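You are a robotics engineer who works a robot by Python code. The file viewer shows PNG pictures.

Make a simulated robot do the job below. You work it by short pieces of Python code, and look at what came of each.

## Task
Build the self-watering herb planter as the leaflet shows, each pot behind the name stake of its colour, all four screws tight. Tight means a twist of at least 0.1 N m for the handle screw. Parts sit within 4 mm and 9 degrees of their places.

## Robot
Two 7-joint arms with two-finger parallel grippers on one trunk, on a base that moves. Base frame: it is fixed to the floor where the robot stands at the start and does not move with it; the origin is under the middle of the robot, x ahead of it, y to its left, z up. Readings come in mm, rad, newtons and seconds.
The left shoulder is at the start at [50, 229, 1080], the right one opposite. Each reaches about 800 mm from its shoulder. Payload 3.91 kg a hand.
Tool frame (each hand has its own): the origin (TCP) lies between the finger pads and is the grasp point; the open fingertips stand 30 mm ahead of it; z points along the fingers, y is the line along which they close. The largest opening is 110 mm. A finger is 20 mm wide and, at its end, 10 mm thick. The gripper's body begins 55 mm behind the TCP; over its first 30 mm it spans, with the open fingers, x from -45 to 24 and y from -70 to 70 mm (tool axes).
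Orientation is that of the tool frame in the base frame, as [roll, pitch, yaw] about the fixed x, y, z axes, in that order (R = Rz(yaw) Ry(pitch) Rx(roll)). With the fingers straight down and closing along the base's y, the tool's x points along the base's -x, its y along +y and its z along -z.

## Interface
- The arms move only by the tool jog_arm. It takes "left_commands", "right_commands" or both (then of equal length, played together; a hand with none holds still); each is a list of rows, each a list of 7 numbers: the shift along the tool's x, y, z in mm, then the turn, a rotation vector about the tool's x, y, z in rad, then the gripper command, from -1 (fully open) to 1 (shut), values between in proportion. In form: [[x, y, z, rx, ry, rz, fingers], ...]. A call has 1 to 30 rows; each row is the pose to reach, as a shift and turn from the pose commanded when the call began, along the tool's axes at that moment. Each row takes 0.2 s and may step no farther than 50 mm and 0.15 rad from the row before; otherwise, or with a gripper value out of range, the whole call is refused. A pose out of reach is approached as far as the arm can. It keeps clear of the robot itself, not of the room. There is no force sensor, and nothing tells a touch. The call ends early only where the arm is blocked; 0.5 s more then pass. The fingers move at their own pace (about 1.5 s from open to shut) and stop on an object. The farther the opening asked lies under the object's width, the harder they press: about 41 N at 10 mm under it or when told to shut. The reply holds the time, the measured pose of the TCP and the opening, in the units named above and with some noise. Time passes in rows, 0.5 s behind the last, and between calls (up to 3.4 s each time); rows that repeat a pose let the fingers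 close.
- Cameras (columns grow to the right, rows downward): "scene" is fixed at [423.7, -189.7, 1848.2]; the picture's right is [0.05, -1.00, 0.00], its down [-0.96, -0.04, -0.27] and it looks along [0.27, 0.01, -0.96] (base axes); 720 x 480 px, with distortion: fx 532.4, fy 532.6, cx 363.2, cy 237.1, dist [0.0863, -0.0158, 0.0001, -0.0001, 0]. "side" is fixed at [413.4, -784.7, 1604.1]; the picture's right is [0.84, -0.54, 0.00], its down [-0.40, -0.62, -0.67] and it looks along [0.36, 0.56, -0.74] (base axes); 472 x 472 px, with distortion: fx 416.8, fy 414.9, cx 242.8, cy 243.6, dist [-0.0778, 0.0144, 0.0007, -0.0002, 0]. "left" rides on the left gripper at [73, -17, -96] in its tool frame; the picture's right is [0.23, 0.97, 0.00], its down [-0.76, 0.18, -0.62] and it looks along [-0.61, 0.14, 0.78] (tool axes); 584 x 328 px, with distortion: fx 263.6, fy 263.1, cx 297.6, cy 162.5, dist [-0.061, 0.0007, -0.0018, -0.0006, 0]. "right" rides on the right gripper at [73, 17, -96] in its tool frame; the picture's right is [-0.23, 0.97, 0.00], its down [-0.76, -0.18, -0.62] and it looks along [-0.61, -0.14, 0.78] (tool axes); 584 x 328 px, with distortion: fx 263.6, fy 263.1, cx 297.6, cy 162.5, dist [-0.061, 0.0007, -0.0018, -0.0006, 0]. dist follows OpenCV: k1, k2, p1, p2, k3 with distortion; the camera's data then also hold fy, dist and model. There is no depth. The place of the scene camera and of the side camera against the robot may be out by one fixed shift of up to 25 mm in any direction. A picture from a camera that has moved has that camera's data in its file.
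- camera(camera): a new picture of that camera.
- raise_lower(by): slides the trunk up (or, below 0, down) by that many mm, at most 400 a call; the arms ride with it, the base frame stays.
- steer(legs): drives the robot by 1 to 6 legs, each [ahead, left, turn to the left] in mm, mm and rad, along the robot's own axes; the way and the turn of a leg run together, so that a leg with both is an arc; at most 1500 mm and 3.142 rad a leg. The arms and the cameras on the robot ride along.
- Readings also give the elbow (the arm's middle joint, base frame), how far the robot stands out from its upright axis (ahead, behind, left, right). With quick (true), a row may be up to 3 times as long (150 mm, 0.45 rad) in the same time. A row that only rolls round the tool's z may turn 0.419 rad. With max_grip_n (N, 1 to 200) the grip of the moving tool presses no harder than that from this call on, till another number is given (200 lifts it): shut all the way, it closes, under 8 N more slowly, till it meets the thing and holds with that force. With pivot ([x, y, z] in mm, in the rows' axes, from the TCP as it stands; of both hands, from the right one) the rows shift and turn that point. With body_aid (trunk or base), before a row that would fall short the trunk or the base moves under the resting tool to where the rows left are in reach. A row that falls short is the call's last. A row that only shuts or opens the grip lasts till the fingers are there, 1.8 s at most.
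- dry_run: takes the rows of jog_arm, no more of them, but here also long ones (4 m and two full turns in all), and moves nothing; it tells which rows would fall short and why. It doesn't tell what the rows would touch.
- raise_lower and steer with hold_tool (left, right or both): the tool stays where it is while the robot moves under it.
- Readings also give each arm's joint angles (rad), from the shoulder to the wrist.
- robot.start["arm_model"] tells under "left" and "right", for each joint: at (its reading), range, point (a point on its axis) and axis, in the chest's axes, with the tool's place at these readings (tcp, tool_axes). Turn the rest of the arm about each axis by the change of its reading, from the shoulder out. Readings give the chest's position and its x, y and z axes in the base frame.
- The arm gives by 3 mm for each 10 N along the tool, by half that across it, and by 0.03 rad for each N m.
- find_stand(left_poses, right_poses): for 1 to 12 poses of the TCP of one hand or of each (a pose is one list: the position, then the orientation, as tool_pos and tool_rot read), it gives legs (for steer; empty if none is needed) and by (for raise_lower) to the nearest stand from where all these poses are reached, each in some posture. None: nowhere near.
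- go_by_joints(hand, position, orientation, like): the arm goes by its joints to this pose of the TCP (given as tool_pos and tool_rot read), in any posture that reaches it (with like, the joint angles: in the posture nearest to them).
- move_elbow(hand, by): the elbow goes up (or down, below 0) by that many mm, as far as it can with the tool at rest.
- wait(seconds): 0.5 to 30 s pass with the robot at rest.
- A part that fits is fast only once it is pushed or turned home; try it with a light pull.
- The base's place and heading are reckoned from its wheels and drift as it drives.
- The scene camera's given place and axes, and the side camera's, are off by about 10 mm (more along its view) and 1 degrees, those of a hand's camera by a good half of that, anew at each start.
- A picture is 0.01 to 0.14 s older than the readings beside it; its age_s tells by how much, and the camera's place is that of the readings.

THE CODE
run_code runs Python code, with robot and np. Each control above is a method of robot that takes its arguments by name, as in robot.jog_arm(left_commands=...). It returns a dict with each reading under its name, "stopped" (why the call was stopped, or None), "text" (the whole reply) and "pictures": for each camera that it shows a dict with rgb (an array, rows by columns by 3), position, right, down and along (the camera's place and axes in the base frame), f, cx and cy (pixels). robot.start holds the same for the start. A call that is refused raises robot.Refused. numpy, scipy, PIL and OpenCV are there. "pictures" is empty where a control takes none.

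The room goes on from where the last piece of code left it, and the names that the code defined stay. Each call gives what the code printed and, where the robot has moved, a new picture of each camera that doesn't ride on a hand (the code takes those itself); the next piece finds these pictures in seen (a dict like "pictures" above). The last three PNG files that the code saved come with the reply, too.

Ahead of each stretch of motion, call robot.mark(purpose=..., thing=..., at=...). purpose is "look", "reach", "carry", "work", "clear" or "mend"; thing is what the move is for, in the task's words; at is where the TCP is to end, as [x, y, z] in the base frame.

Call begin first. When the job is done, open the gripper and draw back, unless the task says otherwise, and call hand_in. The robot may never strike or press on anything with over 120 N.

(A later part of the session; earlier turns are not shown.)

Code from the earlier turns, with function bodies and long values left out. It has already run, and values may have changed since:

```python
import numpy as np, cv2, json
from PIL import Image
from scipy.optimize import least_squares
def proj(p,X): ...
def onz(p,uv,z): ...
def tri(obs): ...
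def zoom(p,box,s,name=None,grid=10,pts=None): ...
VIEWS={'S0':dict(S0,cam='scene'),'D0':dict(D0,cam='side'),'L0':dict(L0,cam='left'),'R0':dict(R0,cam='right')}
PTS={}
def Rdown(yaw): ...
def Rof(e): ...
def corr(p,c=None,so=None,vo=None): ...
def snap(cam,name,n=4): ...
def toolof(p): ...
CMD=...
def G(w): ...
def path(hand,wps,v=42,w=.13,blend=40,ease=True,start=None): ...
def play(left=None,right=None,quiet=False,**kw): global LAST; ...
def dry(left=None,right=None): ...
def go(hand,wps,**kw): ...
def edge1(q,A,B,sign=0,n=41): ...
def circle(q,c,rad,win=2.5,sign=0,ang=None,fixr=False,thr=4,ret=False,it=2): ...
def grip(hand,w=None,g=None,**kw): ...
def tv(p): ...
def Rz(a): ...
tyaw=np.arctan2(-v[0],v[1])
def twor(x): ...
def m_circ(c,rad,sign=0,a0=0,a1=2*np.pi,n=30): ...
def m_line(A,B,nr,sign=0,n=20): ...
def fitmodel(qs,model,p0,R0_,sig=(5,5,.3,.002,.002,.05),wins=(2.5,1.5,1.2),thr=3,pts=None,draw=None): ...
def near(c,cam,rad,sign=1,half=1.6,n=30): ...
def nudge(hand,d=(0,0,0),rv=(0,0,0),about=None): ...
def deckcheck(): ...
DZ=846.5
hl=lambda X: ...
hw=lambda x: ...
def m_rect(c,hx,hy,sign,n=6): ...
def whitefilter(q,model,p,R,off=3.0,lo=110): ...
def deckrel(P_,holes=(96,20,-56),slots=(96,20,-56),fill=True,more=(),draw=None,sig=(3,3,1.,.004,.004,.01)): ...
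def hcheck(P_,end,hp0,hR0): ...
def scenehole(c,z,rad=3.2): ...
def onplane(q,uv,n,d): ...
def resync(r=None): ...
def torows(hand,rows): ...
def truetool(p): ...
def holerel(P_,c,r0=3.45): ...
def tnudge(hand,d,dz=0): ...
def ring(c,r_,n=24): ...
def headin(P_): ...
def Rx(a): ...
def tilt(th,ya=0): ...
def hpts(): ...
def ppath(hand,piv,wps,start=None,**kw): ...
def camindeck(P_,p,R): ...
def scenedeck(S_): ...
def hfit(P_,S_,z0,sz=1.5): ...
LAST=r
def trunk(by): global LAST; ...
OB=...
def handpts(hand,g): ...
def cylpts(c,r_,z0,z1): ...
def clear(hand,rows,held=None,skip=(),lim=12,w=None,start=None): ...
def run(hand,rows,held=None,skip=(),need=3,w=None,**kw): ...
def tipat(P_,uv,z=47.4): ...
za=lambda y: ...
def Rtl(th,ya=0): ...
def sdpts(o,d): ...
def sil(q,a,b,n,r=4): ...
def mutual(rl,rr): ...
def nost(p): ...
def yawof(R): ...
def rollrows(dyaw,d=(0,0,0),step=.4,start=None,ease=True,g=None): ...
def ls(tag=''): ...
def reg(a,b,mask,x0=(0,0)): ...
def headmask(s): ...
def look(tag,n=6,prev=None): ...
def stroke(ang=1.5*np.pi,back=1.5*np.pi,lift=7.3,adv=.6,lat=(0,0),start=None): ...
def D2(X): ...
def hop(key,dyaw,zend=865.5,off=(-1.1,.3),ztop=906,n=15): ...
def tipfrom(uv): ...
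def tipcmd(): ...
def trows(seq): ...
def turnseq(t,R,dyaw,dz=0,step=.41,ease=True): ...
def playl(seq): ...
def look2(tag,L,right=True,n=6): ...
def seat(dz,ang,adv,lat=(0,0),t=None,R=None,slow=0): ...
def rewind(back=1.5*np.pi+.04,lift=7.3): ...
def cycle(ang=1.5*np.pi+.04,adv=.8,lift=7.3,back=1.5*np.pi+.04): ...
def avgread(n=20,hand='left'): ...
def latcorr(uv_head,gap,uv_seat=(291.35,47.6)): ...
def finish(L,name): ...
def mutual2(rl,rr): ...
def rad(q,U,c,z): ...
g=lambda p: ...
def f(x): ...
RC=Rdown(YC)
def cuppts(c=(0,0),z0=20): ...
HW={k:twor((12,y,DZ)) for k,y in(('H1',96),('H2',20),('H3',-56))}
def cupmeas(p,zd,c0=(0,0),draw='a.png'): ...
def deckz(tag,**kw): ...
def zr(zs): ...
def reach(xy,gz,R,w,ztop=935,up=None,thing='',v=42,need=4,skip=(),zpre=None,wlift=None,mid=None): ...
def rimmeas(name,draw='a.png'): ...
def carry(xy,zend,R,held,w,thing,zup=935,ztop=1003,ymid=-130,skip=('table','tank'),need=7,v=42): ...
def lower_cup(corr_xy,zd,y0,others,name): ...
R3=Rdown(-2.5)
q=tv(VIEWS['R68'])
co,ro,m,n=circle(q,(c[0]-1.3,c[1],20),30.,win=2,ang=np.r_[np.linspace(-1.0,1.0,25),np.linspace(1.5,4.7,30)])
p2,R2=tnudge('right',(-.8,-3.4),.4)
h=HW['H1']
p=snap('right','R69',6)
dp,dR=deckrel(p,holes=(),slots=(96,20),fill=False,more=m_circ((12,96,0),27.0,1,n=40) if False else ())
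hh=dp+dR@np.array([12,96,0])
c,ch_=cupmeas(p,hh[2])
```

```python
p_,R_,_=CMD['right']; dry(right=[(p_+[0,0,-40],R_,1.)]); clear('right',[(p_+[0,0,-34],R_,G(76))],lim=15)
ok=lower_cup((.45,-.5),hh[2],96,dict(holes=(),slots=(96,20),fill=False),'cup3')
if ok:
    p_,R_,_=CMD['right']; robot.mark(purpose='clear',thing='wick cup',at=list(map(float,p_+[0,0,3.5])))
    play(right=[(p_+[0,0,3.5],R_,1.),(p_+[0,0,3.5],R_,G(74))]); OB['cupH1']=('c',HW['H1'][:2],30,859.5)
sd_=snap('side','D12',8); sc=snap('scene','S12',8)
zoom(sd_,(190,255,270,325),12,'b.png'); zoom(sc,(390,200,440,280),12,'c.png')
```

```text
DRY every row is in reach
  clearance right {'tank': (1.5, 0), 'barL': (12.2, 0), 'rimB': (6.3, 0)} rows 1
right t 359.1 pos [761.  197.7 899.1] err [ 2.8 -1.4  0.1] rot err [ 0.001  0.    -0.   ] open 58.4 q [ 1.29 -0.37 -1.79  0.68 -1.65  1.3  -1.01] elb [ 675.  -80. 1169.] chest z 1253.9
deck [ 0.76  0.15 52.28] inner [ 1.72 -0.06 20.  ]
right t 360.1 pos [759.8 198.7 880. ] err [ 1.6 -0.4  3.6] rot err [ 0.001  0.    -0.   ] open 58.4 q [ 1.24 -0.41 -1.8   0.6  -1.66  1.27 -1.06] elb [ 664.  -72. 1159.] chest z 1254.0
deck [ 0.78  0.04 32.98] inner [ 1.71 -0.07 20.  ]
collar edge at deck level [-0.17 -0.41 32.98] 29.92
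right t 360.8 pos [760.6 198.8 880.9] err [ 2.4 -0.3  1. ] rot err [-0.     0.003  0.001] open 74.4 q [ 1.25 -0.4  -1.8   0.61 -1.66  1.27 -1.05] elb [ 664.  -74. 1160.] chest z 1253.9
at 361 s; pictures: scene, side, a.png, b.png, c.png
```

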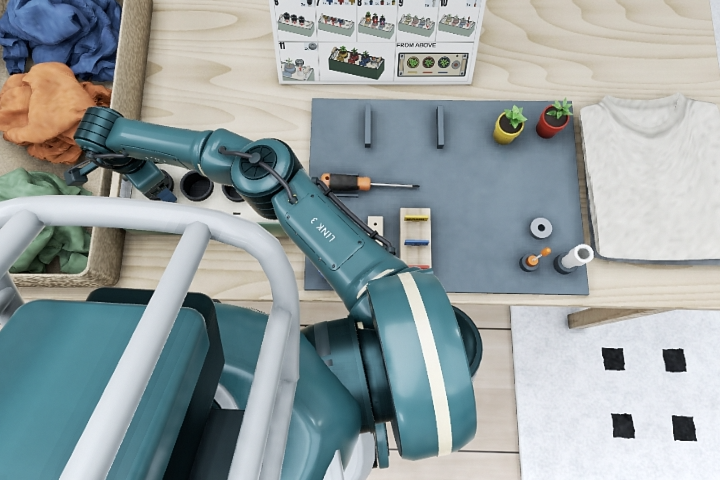

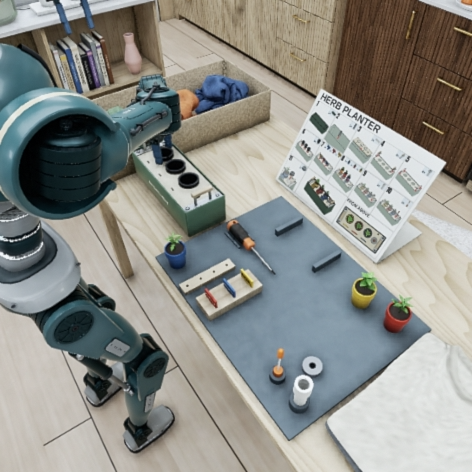

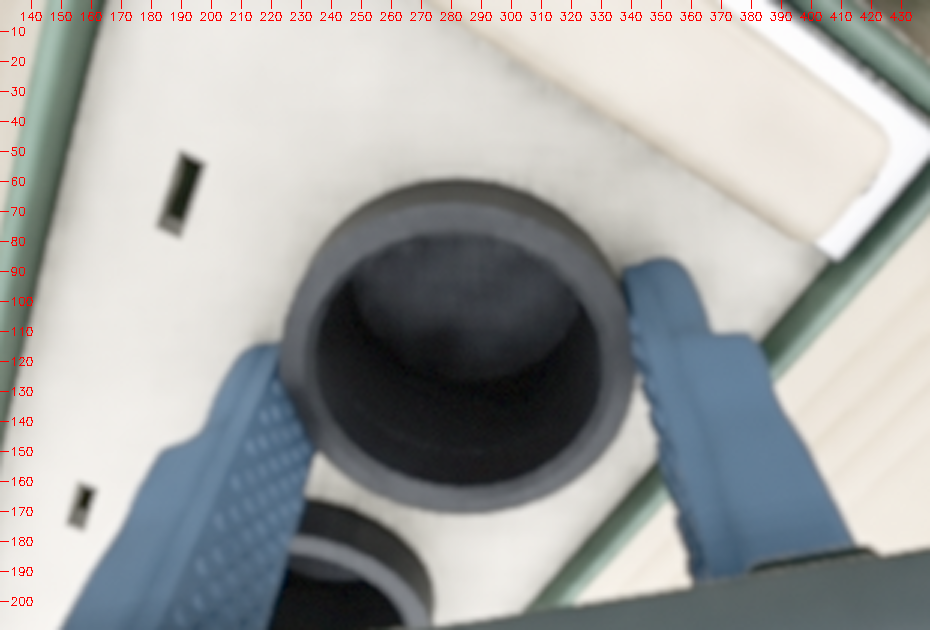

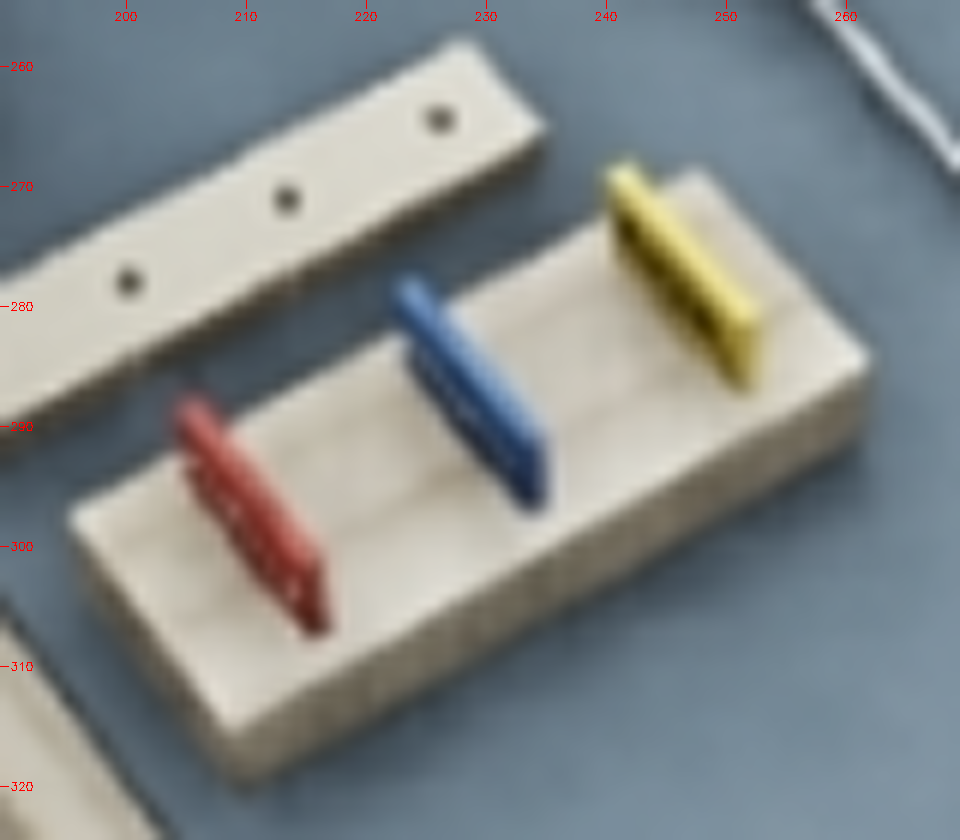

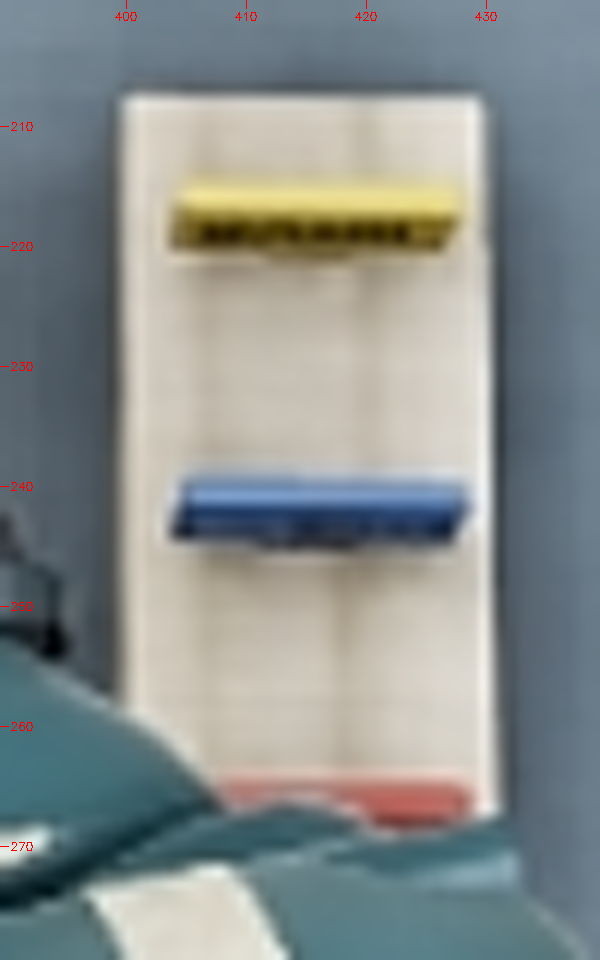

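```python
qs,qd=corr(sc),corr(sd_)
ST={}
for k,(a,b,c_,d_) in dict(Y=((404.6,216.2),(427.6,216.2),(241.2,268.9),(252.1,281.3)),B=((404.8,240.7),(428.4,240.8),(223.4,278.3),(234.4,291.6)),R=(None,(428.8,266.0),(205.2,288.4),(216.0,301.8))).items():
    B_,r2=tri([(qs,np.array(b)),(qd,np.array(d_))])
    A_=tri([(qs,np.array(a)),(qd,np.array(c_))])[0] if a else onz(qd,[c_],B_[2])[0]
    ST[k]=(A_+B_)/2; print(k,np.round(A_,1),np.round(B_,1),np.round(ST[k],1),np.linalg.norm(A_-B_),np.arctan2(-(A_-B_)[0],(A_-B_)[1]))
print({k:np.round(PTS[k],1) for k in('kbBL','kbBR','kbFL','kbFR')})
RS=Rdown(-np.pi/2+tyaw)
p_,R_,g_=CMD['right']; s=ST['Y']
rows=path('right',[([p_[0],p_[1],945],R_,g_),([s[0]+2,-110,940],RS,G(30)),([s[0]-1.5,s[1],905],RS,G(30)),([s[0]-1.5,s[1],866],RS,G(30))],v=[28,45,42,20],blend=28)
robot.mark(purpose='reach',thing='yellow name stake',at=list(map(float,rows[-1][0])))
run('right',rows,need=3)
p=snap('right','R70',8); zoom(p,(150,0,420,210),4,'a.png'); Image.fromarray(cv2.resize(p['rgb'],None,fx=2,fy=2,interpolation=cv2.INTER_CUBIC)).save('b.png')
```

```text
Y [ 731.5 -275.1  814.7] [ 733.1 -320.   814.7] [ 732.3 -297.6  814.7] 44.98967293975097 0.035257252263828684
B [ 681.3 -276.4  815.7] [ 683.2 -322.1  814.7] [ 682.2 -299.3  815.2] 45.752576500547654 0.04054183057876998
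R [ 631.4 -277.9  815.1] [ 633.5 -323.4  815.1] [ 632.5 -300.7  815.1] 45.52297953110211 0.04505850983799211
{'kbBL': array([ 756.7, -266.9,  789.4]), 'kbBR': array([ 758. , -326.8,  791.7]), 'kbFL': array([ 606.4, -271. ,  787.9]), 'kbFR': array([ 608.4, -331.9,  790.4])}
  clearance right {'tank': (6.5, 0), 'barL': (11.9, 0), 'rimB': (7.7, 0), 'cupH1': (5.4, 0)} rows 17
right t 364.7 pos [ 732.5 -296.9  865.8] err [ 1.7  0.7 -0.2] rot err [ 0.003 -0.003  0.003] open 30.5 q [ 1.33  1.25 -2.02  2.06 -2.01  1.02 -0.4 ] elb [ 621. -524. 1219.] chest z 1256.6
at 365 s; pictures: scene, side, a.png, b.png
```

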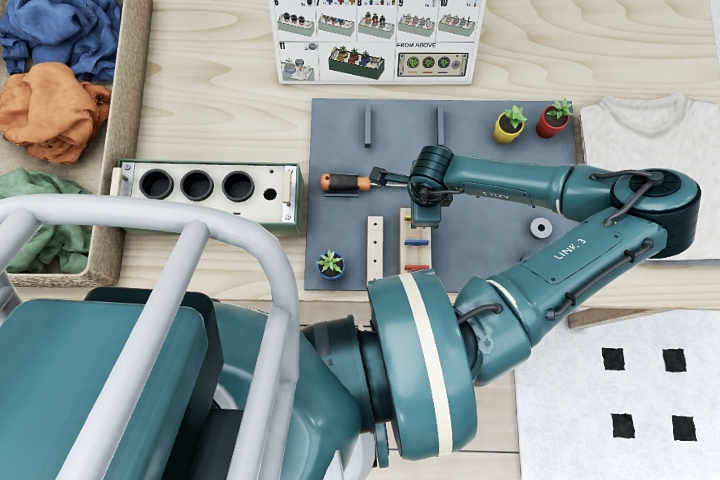

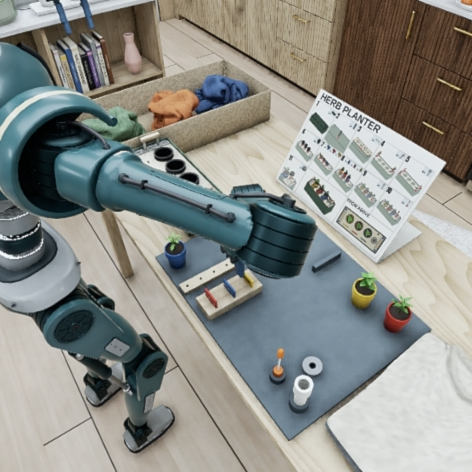

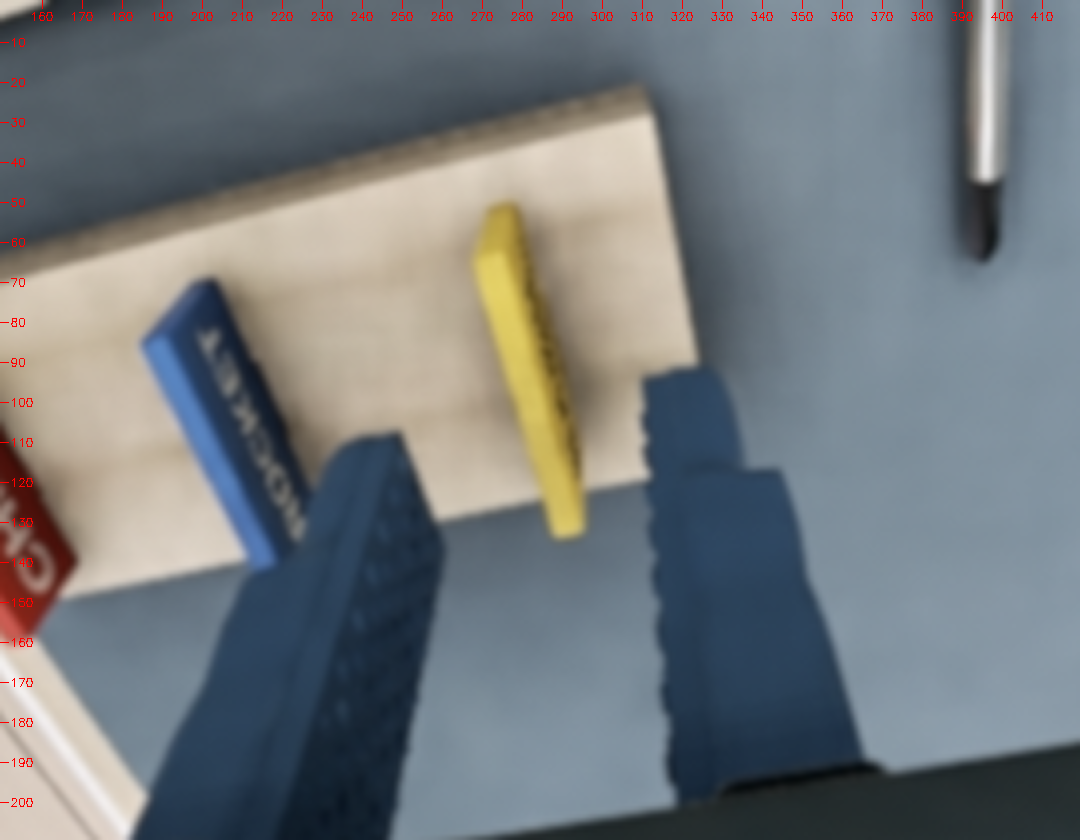

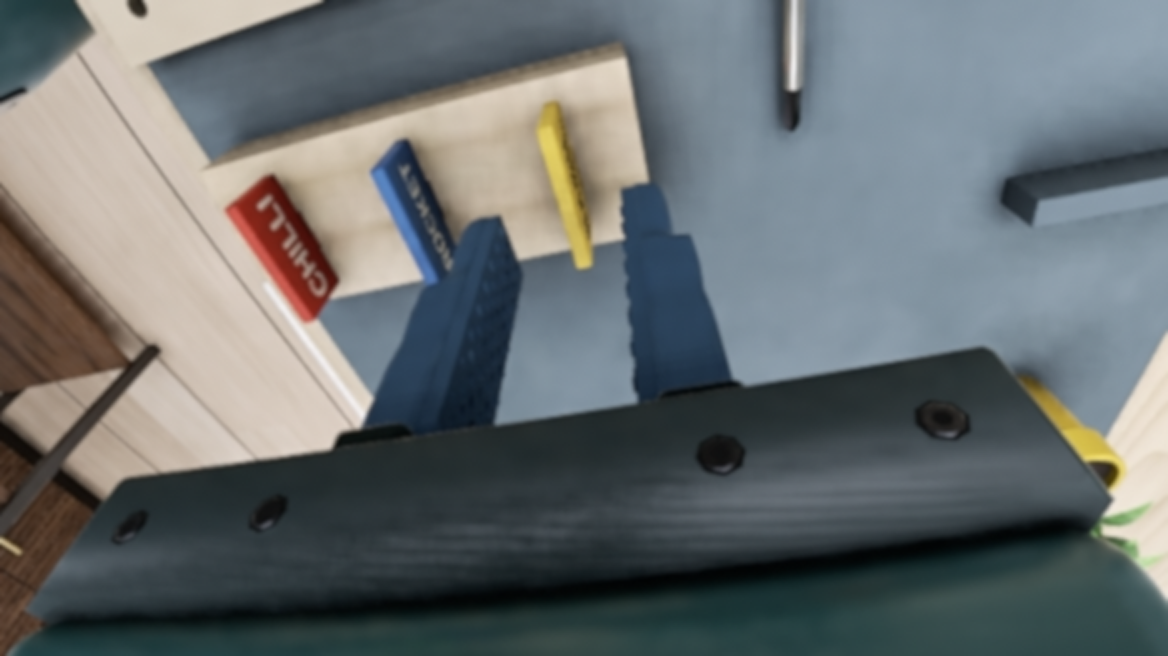

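```python
q=tv(p); print('cam',q['position'])
zt=LAST['right_tool_pos'][2]-815
A=onz(q,[(268,64),(275.5,62),(287.3,133.5),(295.5,132)],zt); print(np.round(A,1),A.mean(0))
for z in(66,68,70,72): print(z,np.round(onz(q,[(271.5,51.3),(278.5,50)],z),1).tolist())
B=onz(q,[(185,85.5),(190,82),(213.5,142),(220,140)],zt); print(np.round(B,1),B.mean(0))
for z in(66,68,70,72): print(z,np.round(onz(q,[(199,69.5),(203,69.5)],z),1).tolist())
zoom(p,(255,40,310,145),10,'a.png',grid=5)
```

```text
cam [ 65.51057945  23.17578713 -93.78560398]
[[ 22.8  -3.9  50.8]
 [ 22.9   0.4  50.8]
 [-23.1  -5.   50.8]
 [-23.2   0.5  50.8]] [-0.16031481 -2.00414019 50.8       ]
66 [[24.9, -2.6, 66.0], [24.7, 1.6, 66.0]]
68 [[24.4, -2.9, 68.0], [24.2, 1.4, 68.0]]
70 [[23.9, -3.2, 70.0], [23.7, 1.1, 70.0]]
72 [[23.4, -3.5, 72.0], [23.2, 0.8, 72.0]]
[[ 22.3 -54.3  50.8]
 [ 23.6 -50.5  50.8]
 [-18.3 -54.7  50.8]
 [-17.8 -49.8  50.8]] [  2.44306017 -52.32117065  50.8       ]
66 [[25.1, -49.0, 66.0], [24.5, -46.6, 66.0]]
68 [[24.6, -49.9, 68.0], [24.0, -47.5, 68.0]]
70 [[24.1, -50.8, 70.0], [23.5, -48.3, 70.0]]
72 [[23.6, -51.7, 72.0], [23.0, -49.2, 72.0]]
at 365 s; pictures: a.png
```

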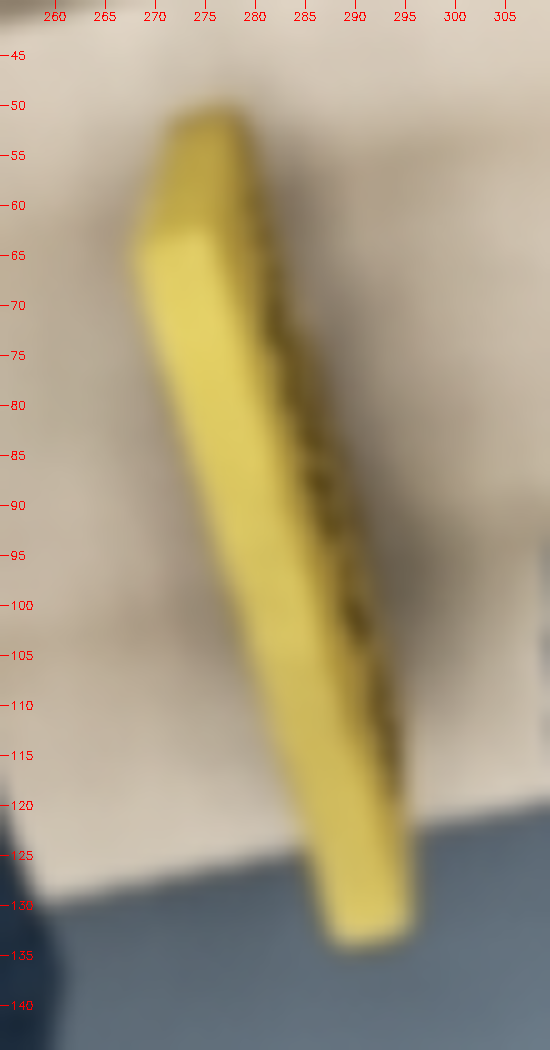

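```python
def stakefit(p,zt,c0=(0,0),draw='a.png',zfix=None):
    """top face of a label in the tool frame: centre, yaw, from its long left edge and both ends"""
    q=tv(p); c=np.array([c0[0],c0[1],zt],float); yaw=0
    for it in range(2):
        Rm=Rz(yaw); L=[];En=[];Ef=[]
        for x in np.linspace(-20,20,21):
            u,s=edge1(q,c+Rm@[x,-2.5+(1.6 if it else 2.2),0],c+Rm@[x,-2.5-(1.6 if it else 2.6),0])
            if s>3: L.append(u)
        for y in np.linspace(-1.3,1.3,5):
            u,s=edge1(q,c+Rm@[-20.5,y,0],c+Rm@[-25.5,y,0])
            if s>3: Ef.append(u)
            u,s=edge1(q,c+Rm@[20.8,y,0],c+Rm@[25.2,y,0])
            if s>2: En.append(u)
        XL=onz(q,np.array(L),zt); s=least_squares(lambda k:XL[:,1]-k[0]-k[1]*XL[:,0],[c[1]-2.5,0],loss='cauchy',f_scale=.15).x
        xf=np.median(onz(q,np.array(Ef),zt)[:,0]) if Ef else np.nan; xn=np.median(onz(q,np.array(En),zt)[:,0]) if En else np.nan
        c[0]=np.nanmean([xf+23,xn-23]); c[1]=s[0]+s[1]*c[0]+2.5; yaw=s[1]
    print('label centre',np.round(c,2),'yaw',round(yaw,3),'ends',round(xf,2),round(xn,2),'n',len(L))
    if draw: zoom(p,(225,40,335,190),6,draw,pts=np.array(L+En+Ef))
    return c,yaw,xn-xf
c,ya,ln=stakefit(p,zt,(0,-2),draw=None)
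p2,R2=tnudge('right',(c[0],c[1]),829-CMD['right'][0][2]-.5)
robot.mark(purpose='reach',thing='yellow name stake',at=list(map(float,p2)))
go('right',[(p2+[0,0,22],R2,G(18)),(p2,R2,G(18))],v=14,blend=8)
p=snap('right','R71',8); c,ya,ln=stakefit(p,LAST['right_tool_pos'][2]-815)
```

```text
label centre [-0.58 -1.86 50.8 ] yaw 0.008 ends -23.83 22.67 n 21
right t 365.8 pos [ 730.9 -298.8  828.6] err [ 2.  -0.6  0.1] rot err [ 0.003 -0.003  0.001] open 18.2 q [ 1.3   1.19 -2.1   1.98 -2.06  0.92 -0.36] elb [ 637. -513. 1208.] chest z 1253.9
label centre [ 0.73  1.13 13.6 ] yaw 0.002 ends -22.6 24.07 n 21
at 366 s; pictures: scene, side, a.png
```

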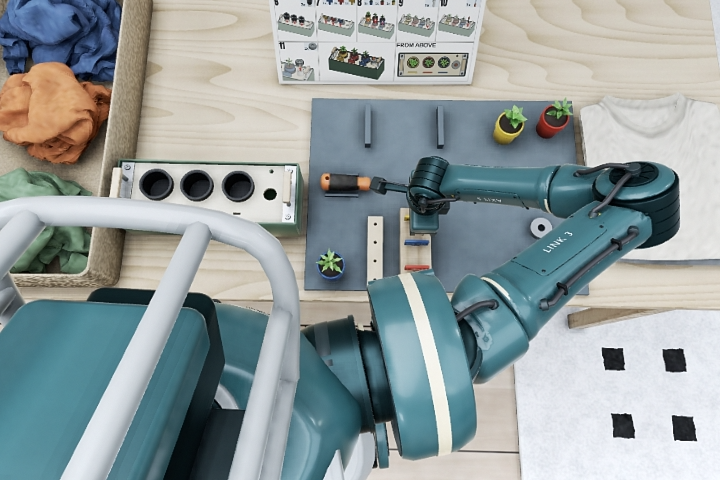

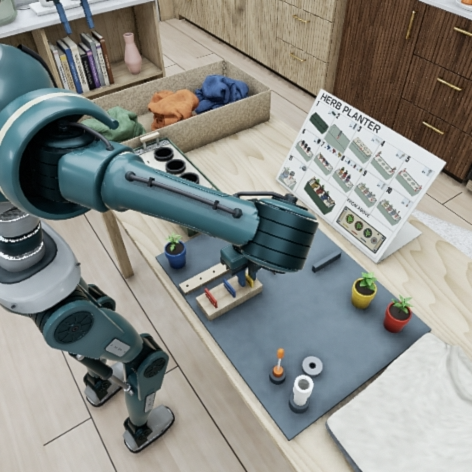

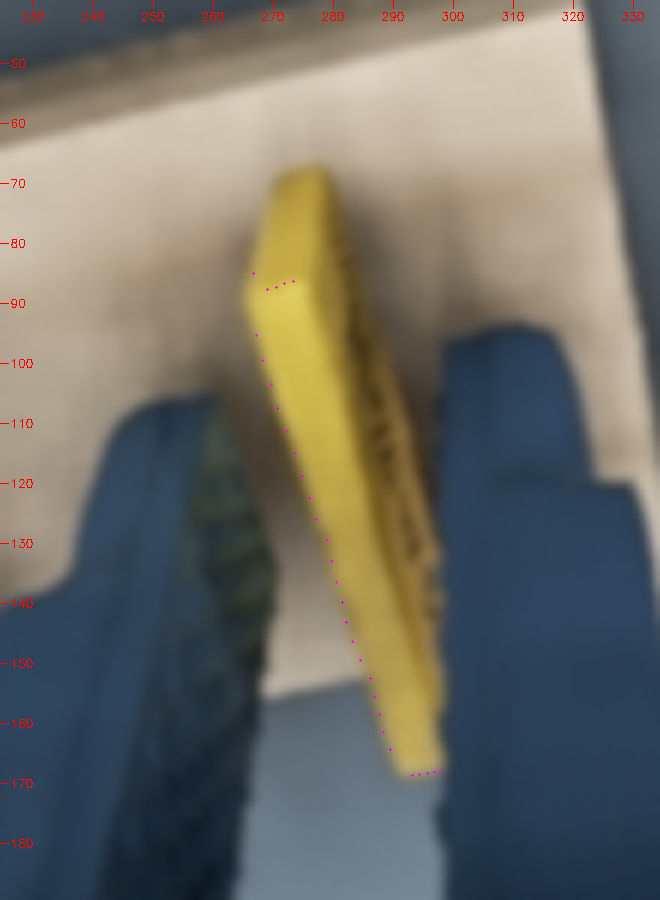

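```python
p2,R2=tnudge('right',(.7,1.0),0)
play(right=[(p2,R2,G(14))],quiet=True); grip('right',g=1.0,max_grip_n=200)
assert 2<LAST['right_opening']<6.5
OB.pop('stY')
def stakepts(z0=14): return np.array([(x,y,z) for x in np.linspace(-23,23,7) for y in(-2.5,2.5) for z in(z0,z0+22)]+[(x,y,z0+z) for x in(-7,7) for y in(-1.5,1.5) for z in(35,50)])
SLW={k:twor((-40,y,DZ)) for k,y in(('Y',96),('R',20),('B',-56))}
def carry_stake(k,zend=921):
    p_,R_,_=CMD['right']; s=SLW[k]+[-1.6,.3,0]; m=[max(690,min(p_[0],s[0]+10)),-150]
    rows=path('right',[([p_[0],p_[1],p_[2]+30],R_),([p_[0]+(m[0]-p_[0])*.15,p_[1],p_[2]+62],R_),([m[0]+8,-110,962],RS),([s[0],s[1],958],RS),([s[0],s[1],zend],RS)],v=[16,30,42,42,20],blend=22)
    robot.mark(purpose='carry',thing={'Y':'yellow','R':'red','B':'blue'}[k]+' name stake',at=list(map(float,rows[-1][0])))
    return run('right',rows,held=stakepts(),w=5,skip=('table','kblock'),need=6)
carry_stake('Y')
p=snap('right','R72',10); c,ya,ln=stakefit(p,13.6,draw=None)
zoom(p,(240,30,320,130),10,'a.png',grid=5); zoom(p,(130,0,440,210),3,'b.png')
s=snap('side','D13',8); zoom(s,(120,125,200,195),11,'c.png')
```

```text
right t 367.3 pos [ 730.9 -297.2  830.6] err [1.  0.3 2.1] rot err [ 0.003 -0.003  0.003] open 3.8 q [ 1.3   1.18 -2.1   1.98 -2.06  0.92 -0.36] elb [ 638. -510. 1209.] chest z 1253.9
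  clearance right {'tank': (10.5, 17), 'barR': (7.5, 9)} rows 18
right t 371.2 pos [709.8 197.  920.9] err [ 2.9 -0.9 -0.1] rot err [ 0.003 -0.003  0.003] open 3.8 q [ 1.34 -0.3  -1.77  0.99 -1.69  1.34 -0.02] elb [ 691.  -97. 1184.] chest z 1251.6
label centre [ 1.00e-02 -3.00e-01  1.36e+01] yaw -0.017 ends nan 23.01 n 18
at 371 s; pictures: scene, side, a.png, b.png, c.png
```

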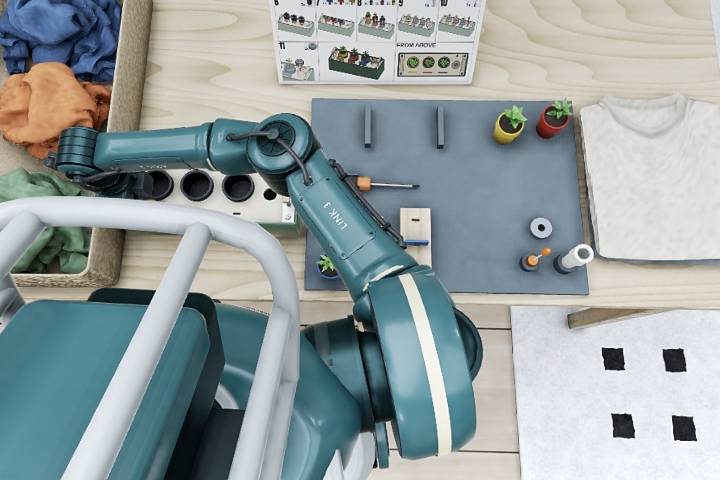

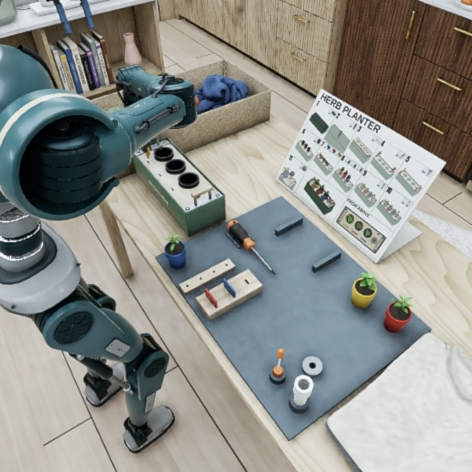

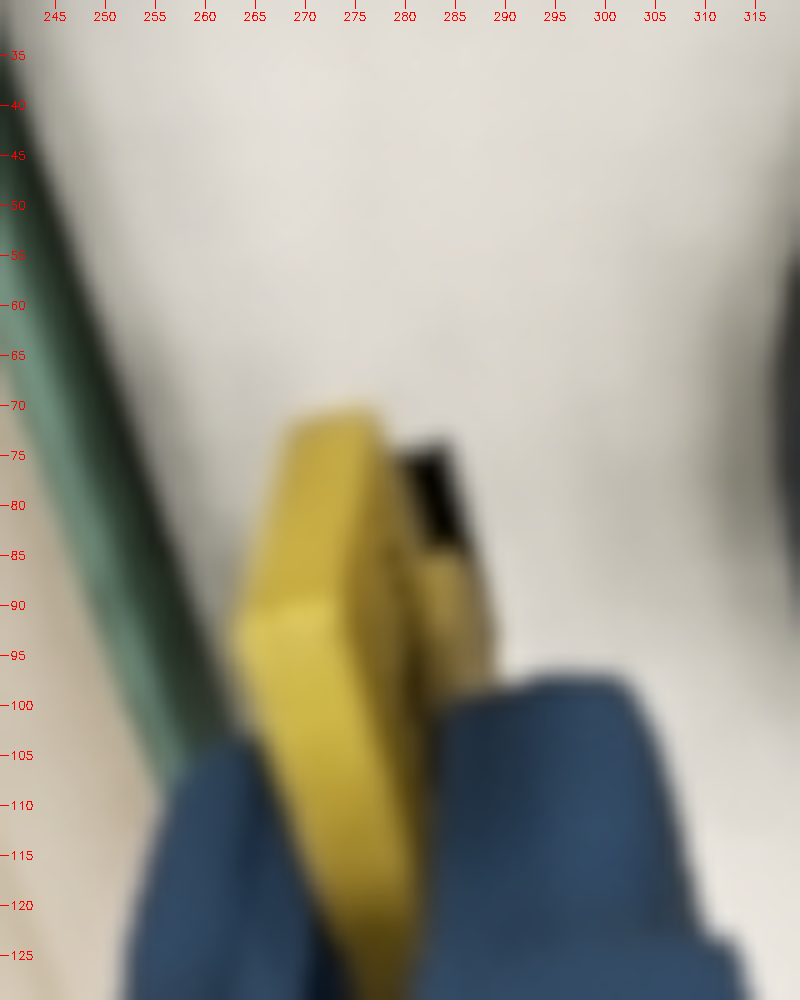

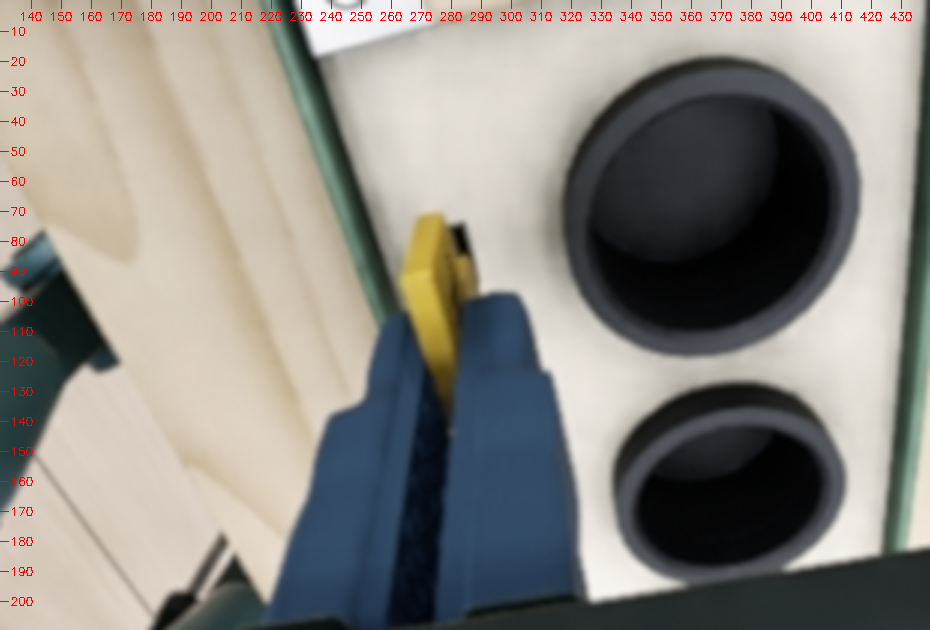

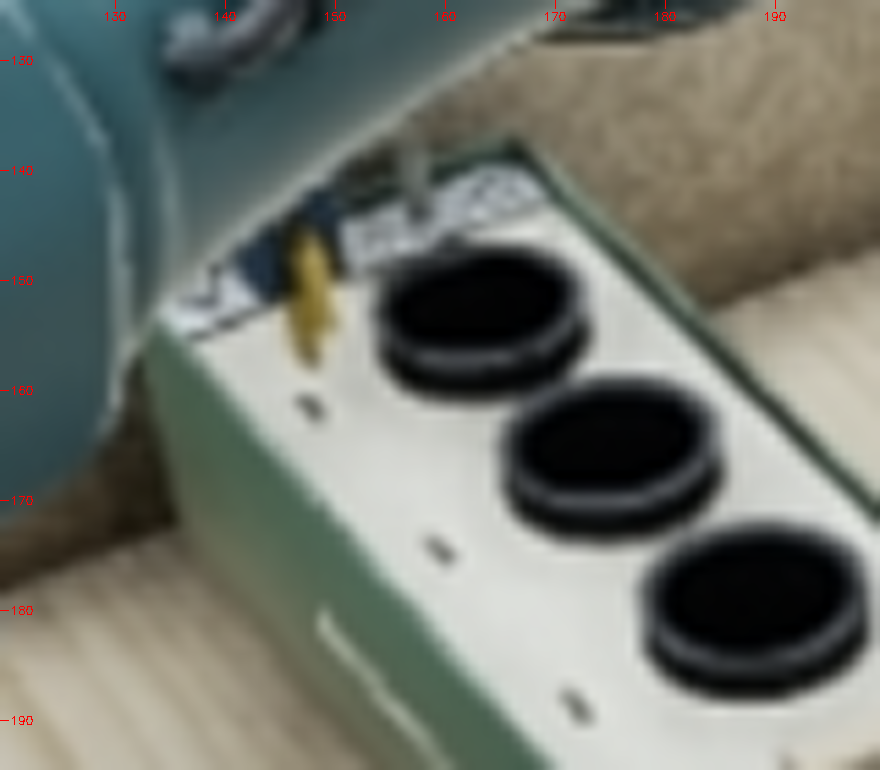

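```python
q=tv(p)
for z in(52,55,58,61,64): print(z,np.round(onz(q,[(286.4,84.5),(289.2,93),(282,84.8)],z),2).tolist())
zd=LAST['right_tool_pos'][2]-DZ
for z in(zd-1,zd,zd+1): print('slot',round(z,1),np.round(onz(q,[(284.7,73.2),(286.6,83),(279.5,74.5)],z),2).tolist())
for y0 in(96,20):
    c_,r_,m,n=circle(q,(y0-96,52,zd-13),29.9,win=3,ang=np.linspace(1.4,4.3,40)); print(c_,r_,m,n)
    c_,r_,m,n=circle(q,(y0-96,52,zd-13),24.3,win=3,sign=1); print(c_,r_,m,n)
print('label corners',np.round(onz(q,[(268.6,71.8),(277,70.2)],35.6),2).tolist())
qd=corr(s); pl=np.array(LAST['right_tool_pos']); Rr=Rof(LAST['right_tool_rot'])
print(proj(qd,[SLW['Y']]+[pl+Rr@[0,0,z] for z in(30,36,50,55,60,65)]))
# slot size from a near view
P_=VIEWS['R65']; dp,dR=deckrel(P_,holes=(20,),slots=(20,-56),fill=False); q5=tv(P_)
for nm,a,b in(('x',(1,0,0),2),('y',(0,1,0),7)):
    o=[]
    for sg in(1,-1):
        a_=np.array(a,float)*sg; C=np.array([-40,-56,0.]); u,s_=edge1(q5,dp+dR@(C+a_*(b-1.6)),dp+dR@(C+a_*(b+1.6)),1)
        if u is not None: o.append(dR.T@(onz(q5,[u],(dp+dR@(C+a_*b))[2])[0]-dp)-C)
    print(nm,np.round(o,2).tolist())
zoom(P_,(175,45,210,88),20,'a.png',grid=5,pts=proj(q5,[dp+dR@np.array([-40+i*2,-56+j*7,0]) for i in(1,-1) for j in(1,-1)]))
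```

```text
52 [[8.65, 2.72, 52.0], [3.22, 3.0, 52.0], [9.06, 0.21, 52.0]]
55 [[7.48, 2.3, 55.0], [1.93, 2.58, 55.0], [7.9, -0.27, 55.0]]
58 [[6.31, 1.88, 58.0], [0.65, 2.17, 58.0], [6.73, -0.74, 58.0]]
61 [[5.14, 1.46, 61.0], [-0.63, 1.75, 61.0], [5.57, -1.21, 61.0]]
64 [[3.97, 1.04, 64.0], [-1.91, 1.34, 64.0], [4.41, -1.68, 64.0]]
slot 73.4 [[7.93, 0.59, 73.4], [1.28, 0.11, 73.4], [7.87, -2.9, 73.4]]
slot 74.4 [[7.58, 0.45, 74.4], [0.89, -0.03, 74.4], [7.53, -3.05, 74.4]]
slot 75.4 [[7.24, 0.32, 75.4], [0.51, -0.16, 75.4], [7.18, -3.21, 75.4]]
[-0.47776116 50.02117424 61.4       ] 29.383806716472215 0.05074609808660391 40
[ 0.86861002 49.71538298 61.4       ] 24.342058403781706 0.16419909248023679 60
[-74.62975603  49.47678455  61.4       ] 29.44552748107873 0.1218096608789132 40
[-73.6837486   49.33806811  61.4       ] 23.887445574214723 0.11616829811547191 60
label corners [[23.48, -1.9, 35.6], [23.29, 2.38, 35.6]]
[[148.05128966 161.39762389]
 [145.9573039  148.99230104]
 [146.31640675 150.69178482]
 [147.14540543 154.61149837]
 [147.43848912 155.99607406]
 [147.7300181  157.37268515]
 [148.02000317 158.74139311]]
  fit n 27 med px 0.08 sd [0.17 0.16 0.4 ] [0.0038 0.004  0.0033]
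  tool in deck frame [ 12.11 -56.12  33.19] turn [-2.000e-04 -4.000e-04 -8.191e-01] | by readings [ 10.44 -56.23  32.71] [ 1.000e-04 -2.000e-04 -8.131e-01]
x [[2.04, 0.0, 0.0], [-2.08, -0.0, -0.0]]
y [[-0.0, 7.06, -0.0], [0.0, -7.05, 0.0]]
at 371 s; pictures: a.png
```

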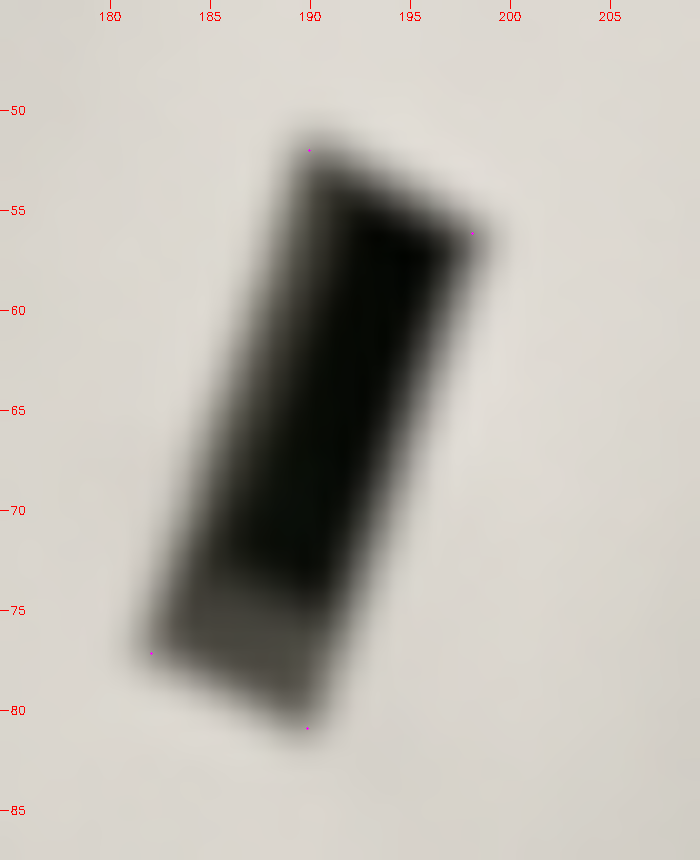

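```python
p2,R2=tnudge('right',(.4,-2.0),-11.5)
go('right',[(p2,R2)],v=7,ease=False)
p=snap('right','R73',10); q=tv(p); zd=LAST['right_tool_pos'][2]-DZ
zoom(p,(265,62,305,108),20,'a.png',grid=5,pts=proj(q,[(i*7.05,.15+j*2.05,zd) for i in(1,0,-1) for j in(1,-1)]))
def cupsrel(q,zd,y0):
    o=[]
    for yy in(96,20,-56):
        if -90<yy-y0<10:
            c_,r_,m,n=circle(q,(yy-y0,52,zd-13),29.5,win=3,ang=np.linspace(1.4,4.3,40)); o.append(np.round([c_[0]-(yy-y0),c_[1]-52,r_],2).tolist())
    return o
print(zd,cupsrel(q,zd,96))
```

```text
right t 372.0 pos [707.6 197.2 910.8] err [ 2.7 -1.1  1.3] rot err [ 0.003 -0.003  0.001] open 3.8 q [ 1.32 -0.31 -1.79  0.98 -1.7   1.32 -0.02] elb [ 688.  -91. 1175.] chest z 1251.6
64.29999999999995 [[-0.63, 0.11, 29.63], [0.59, -0.39, 29.62]]
at 372 s; pictures: scene, side, a.png
```

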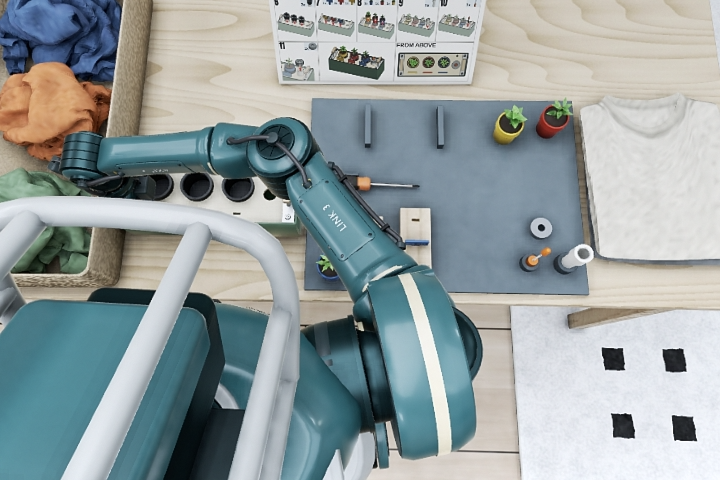

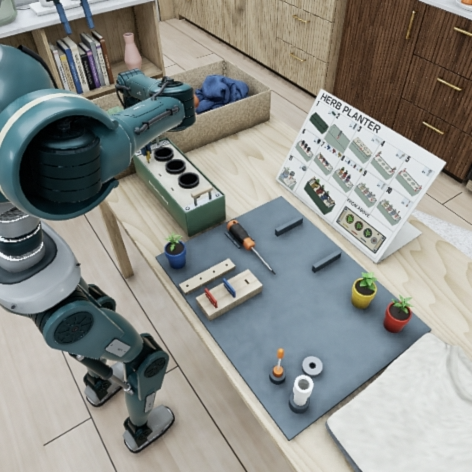

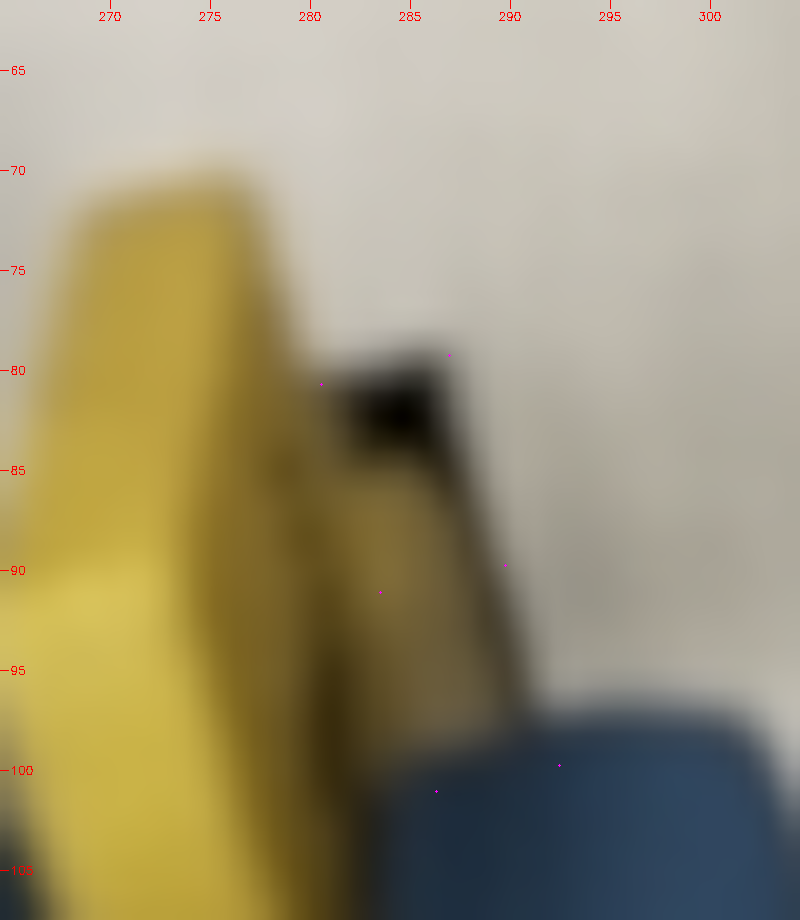

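```python
def deckfromcups(p,zguess,y0):
    """deck's place in the tool frame from the rims of the seated cups"""
    Tp,TR=toolof(p); q=tv(p); p0=TR.T@(twor((0,0,DZ))-Tp); R0_=TR.T@Rz(tyaw)
    m=[]
    for yy in(96,20,-56):
        if -100<yy-y0<10: m+=[(np.array([12+29.7*np.cos(a),yy+29.7*np.sin(a),13.]),np.array([np.cos(a),np.sin(a),0]),0) for a in np.linspace(-2.6,-.2,30)]
    import io,contextlib
    with contextlib.redirect_stdout(io.StringIO()): dp,dR=fitmodel(q,m,p0,R0_,sig=(3,3,3,.003,.003,.01),wins=(3,2,1.2))
    return dp+dR@np.array([-40,y0,0])
print(deckfromcups(VIEWS['R72'],0,96),deckfromcups(VIEWS['R73'],0,96))
p2,R2=tnudge('right',(.1,0),-3)
robot.mark(purpose='work',thing='yellow name stake',at=list(map(float,p2+[0,0,-24])))
play(right=[(p2,R2,1.),(p2+[0,0,-3.5],R2,1.),(p2+[0,0,-7],R2,1.)])
p=snap('right','R74',8); print(deckfromcups(p,0,96)); c,ya,ln=stakefit(p,13.6,draw=None)
zoom(p,(255,62,305,112),16,'a.png',grid=5)
```

```text
[-1.74476696 -1.41920335 77.3975071 ] [-0.95433616  0.32878705 65.31789106]
right t 373.1 pos [707.1 198.  899.2] err [ 2.2 -0.4 -0.3] rot err [ 0.001 -0.003  0.001] open 3.8 q [ 1.3  -0.32 -1.8   0.95 -1.71  1.31 -0.03] elb [ 686.  -92. 1170.] chest z 1251.6
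[-0.9515419   0.08652929 53.82367826]
label centre [-0.1  -0.36 13.6 ] yaw -0.005 ends nan 22.9 n 17
at 373 s; pictures: scene, side, a.png
```

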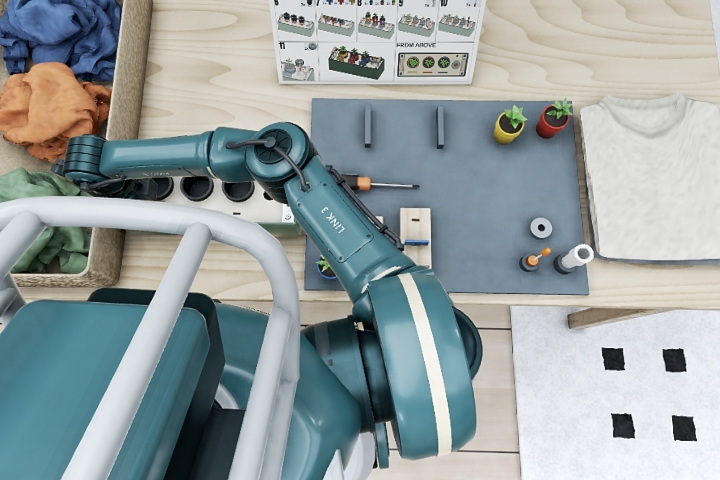

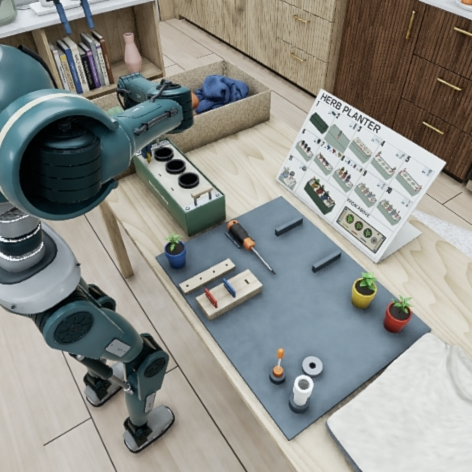

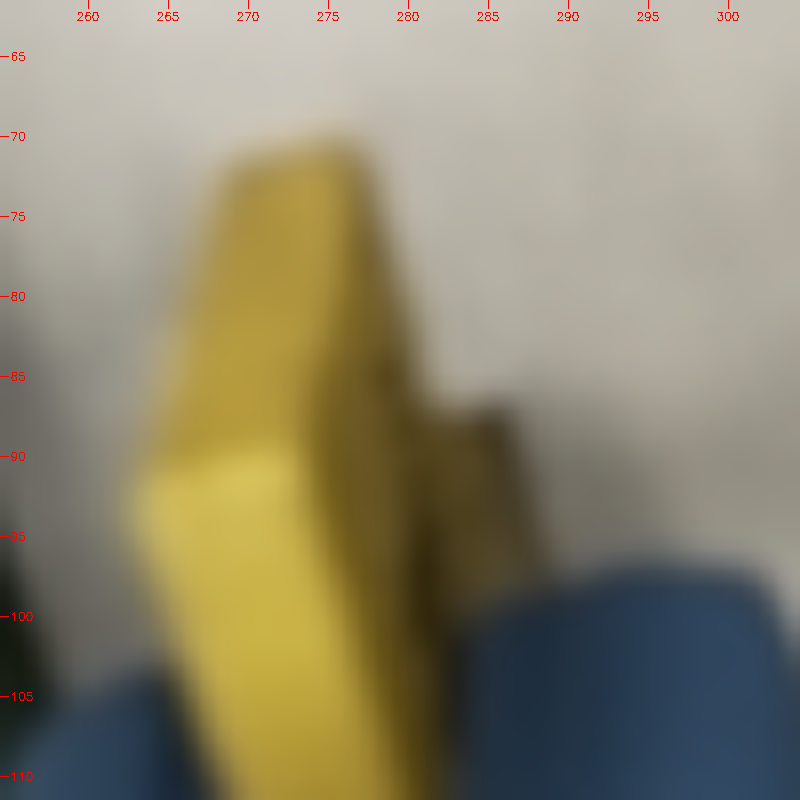

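```python
p_,R_,_=CMD['right']; P0=p_*[1,1,0]
play(right=zr([893,887,883,879.5,879.5]))
p=snap('right','R75',8); d1=deckfromcups(p,0,96); print('pressed',d1); c,ya,ln=stakefit(p,13.6,draw=None)
zs=LAST['right_tool_pos'][2]
play(right=zr([zs-1,zs+2.6]))
p=snap('right','R76',8); d2=deckfromcups(p,0,96); print('pulled',d2); c,ya,ln=stakefit(p,13.6,draw=None)
zoom(p,(130,0,440,210),3,'a.png'); s=snap('side','D14',8); zoom(s,(120,125,200,195),11,'c.png')
```

```text
right t 374.2 pos [707.8 197.8 884.8] err [ 2.9 -0.6  5.3] rot err [ 0.001 -0.005  0.001] open 3.8 q [ 1.26 -0.34 -1.82  0.9  -1.72  1.28 -0.06] elb [ 681.  -88. 1164.] chest z 1252.1
pressed [-1.75052858  0.25528139 39.40347228]
label centre [-0.05 -0.3  13.6 ] yaw -0.005 ends nan 22.95 n 17
right t 374.9 pos [706.3 198.2 888.8] err [ 1.4 -0.2  1.4] rot err [ 0.002 -0.006 -0.   ] open 3.8 q [ 1.28 -0.33 -1.82  0.93 -1.72  1.29 -0.04] elb [ 683.  -89. 1163.] chest z 1251.9
pulled [-1.79212667  0.39399798 43.31706267]
label centre [-0.05 -0.32 13.6 ] yaw -0.004 ends nan 22.95 n 17
at 375 s; pictures: scene, side, a.png, c.png
```

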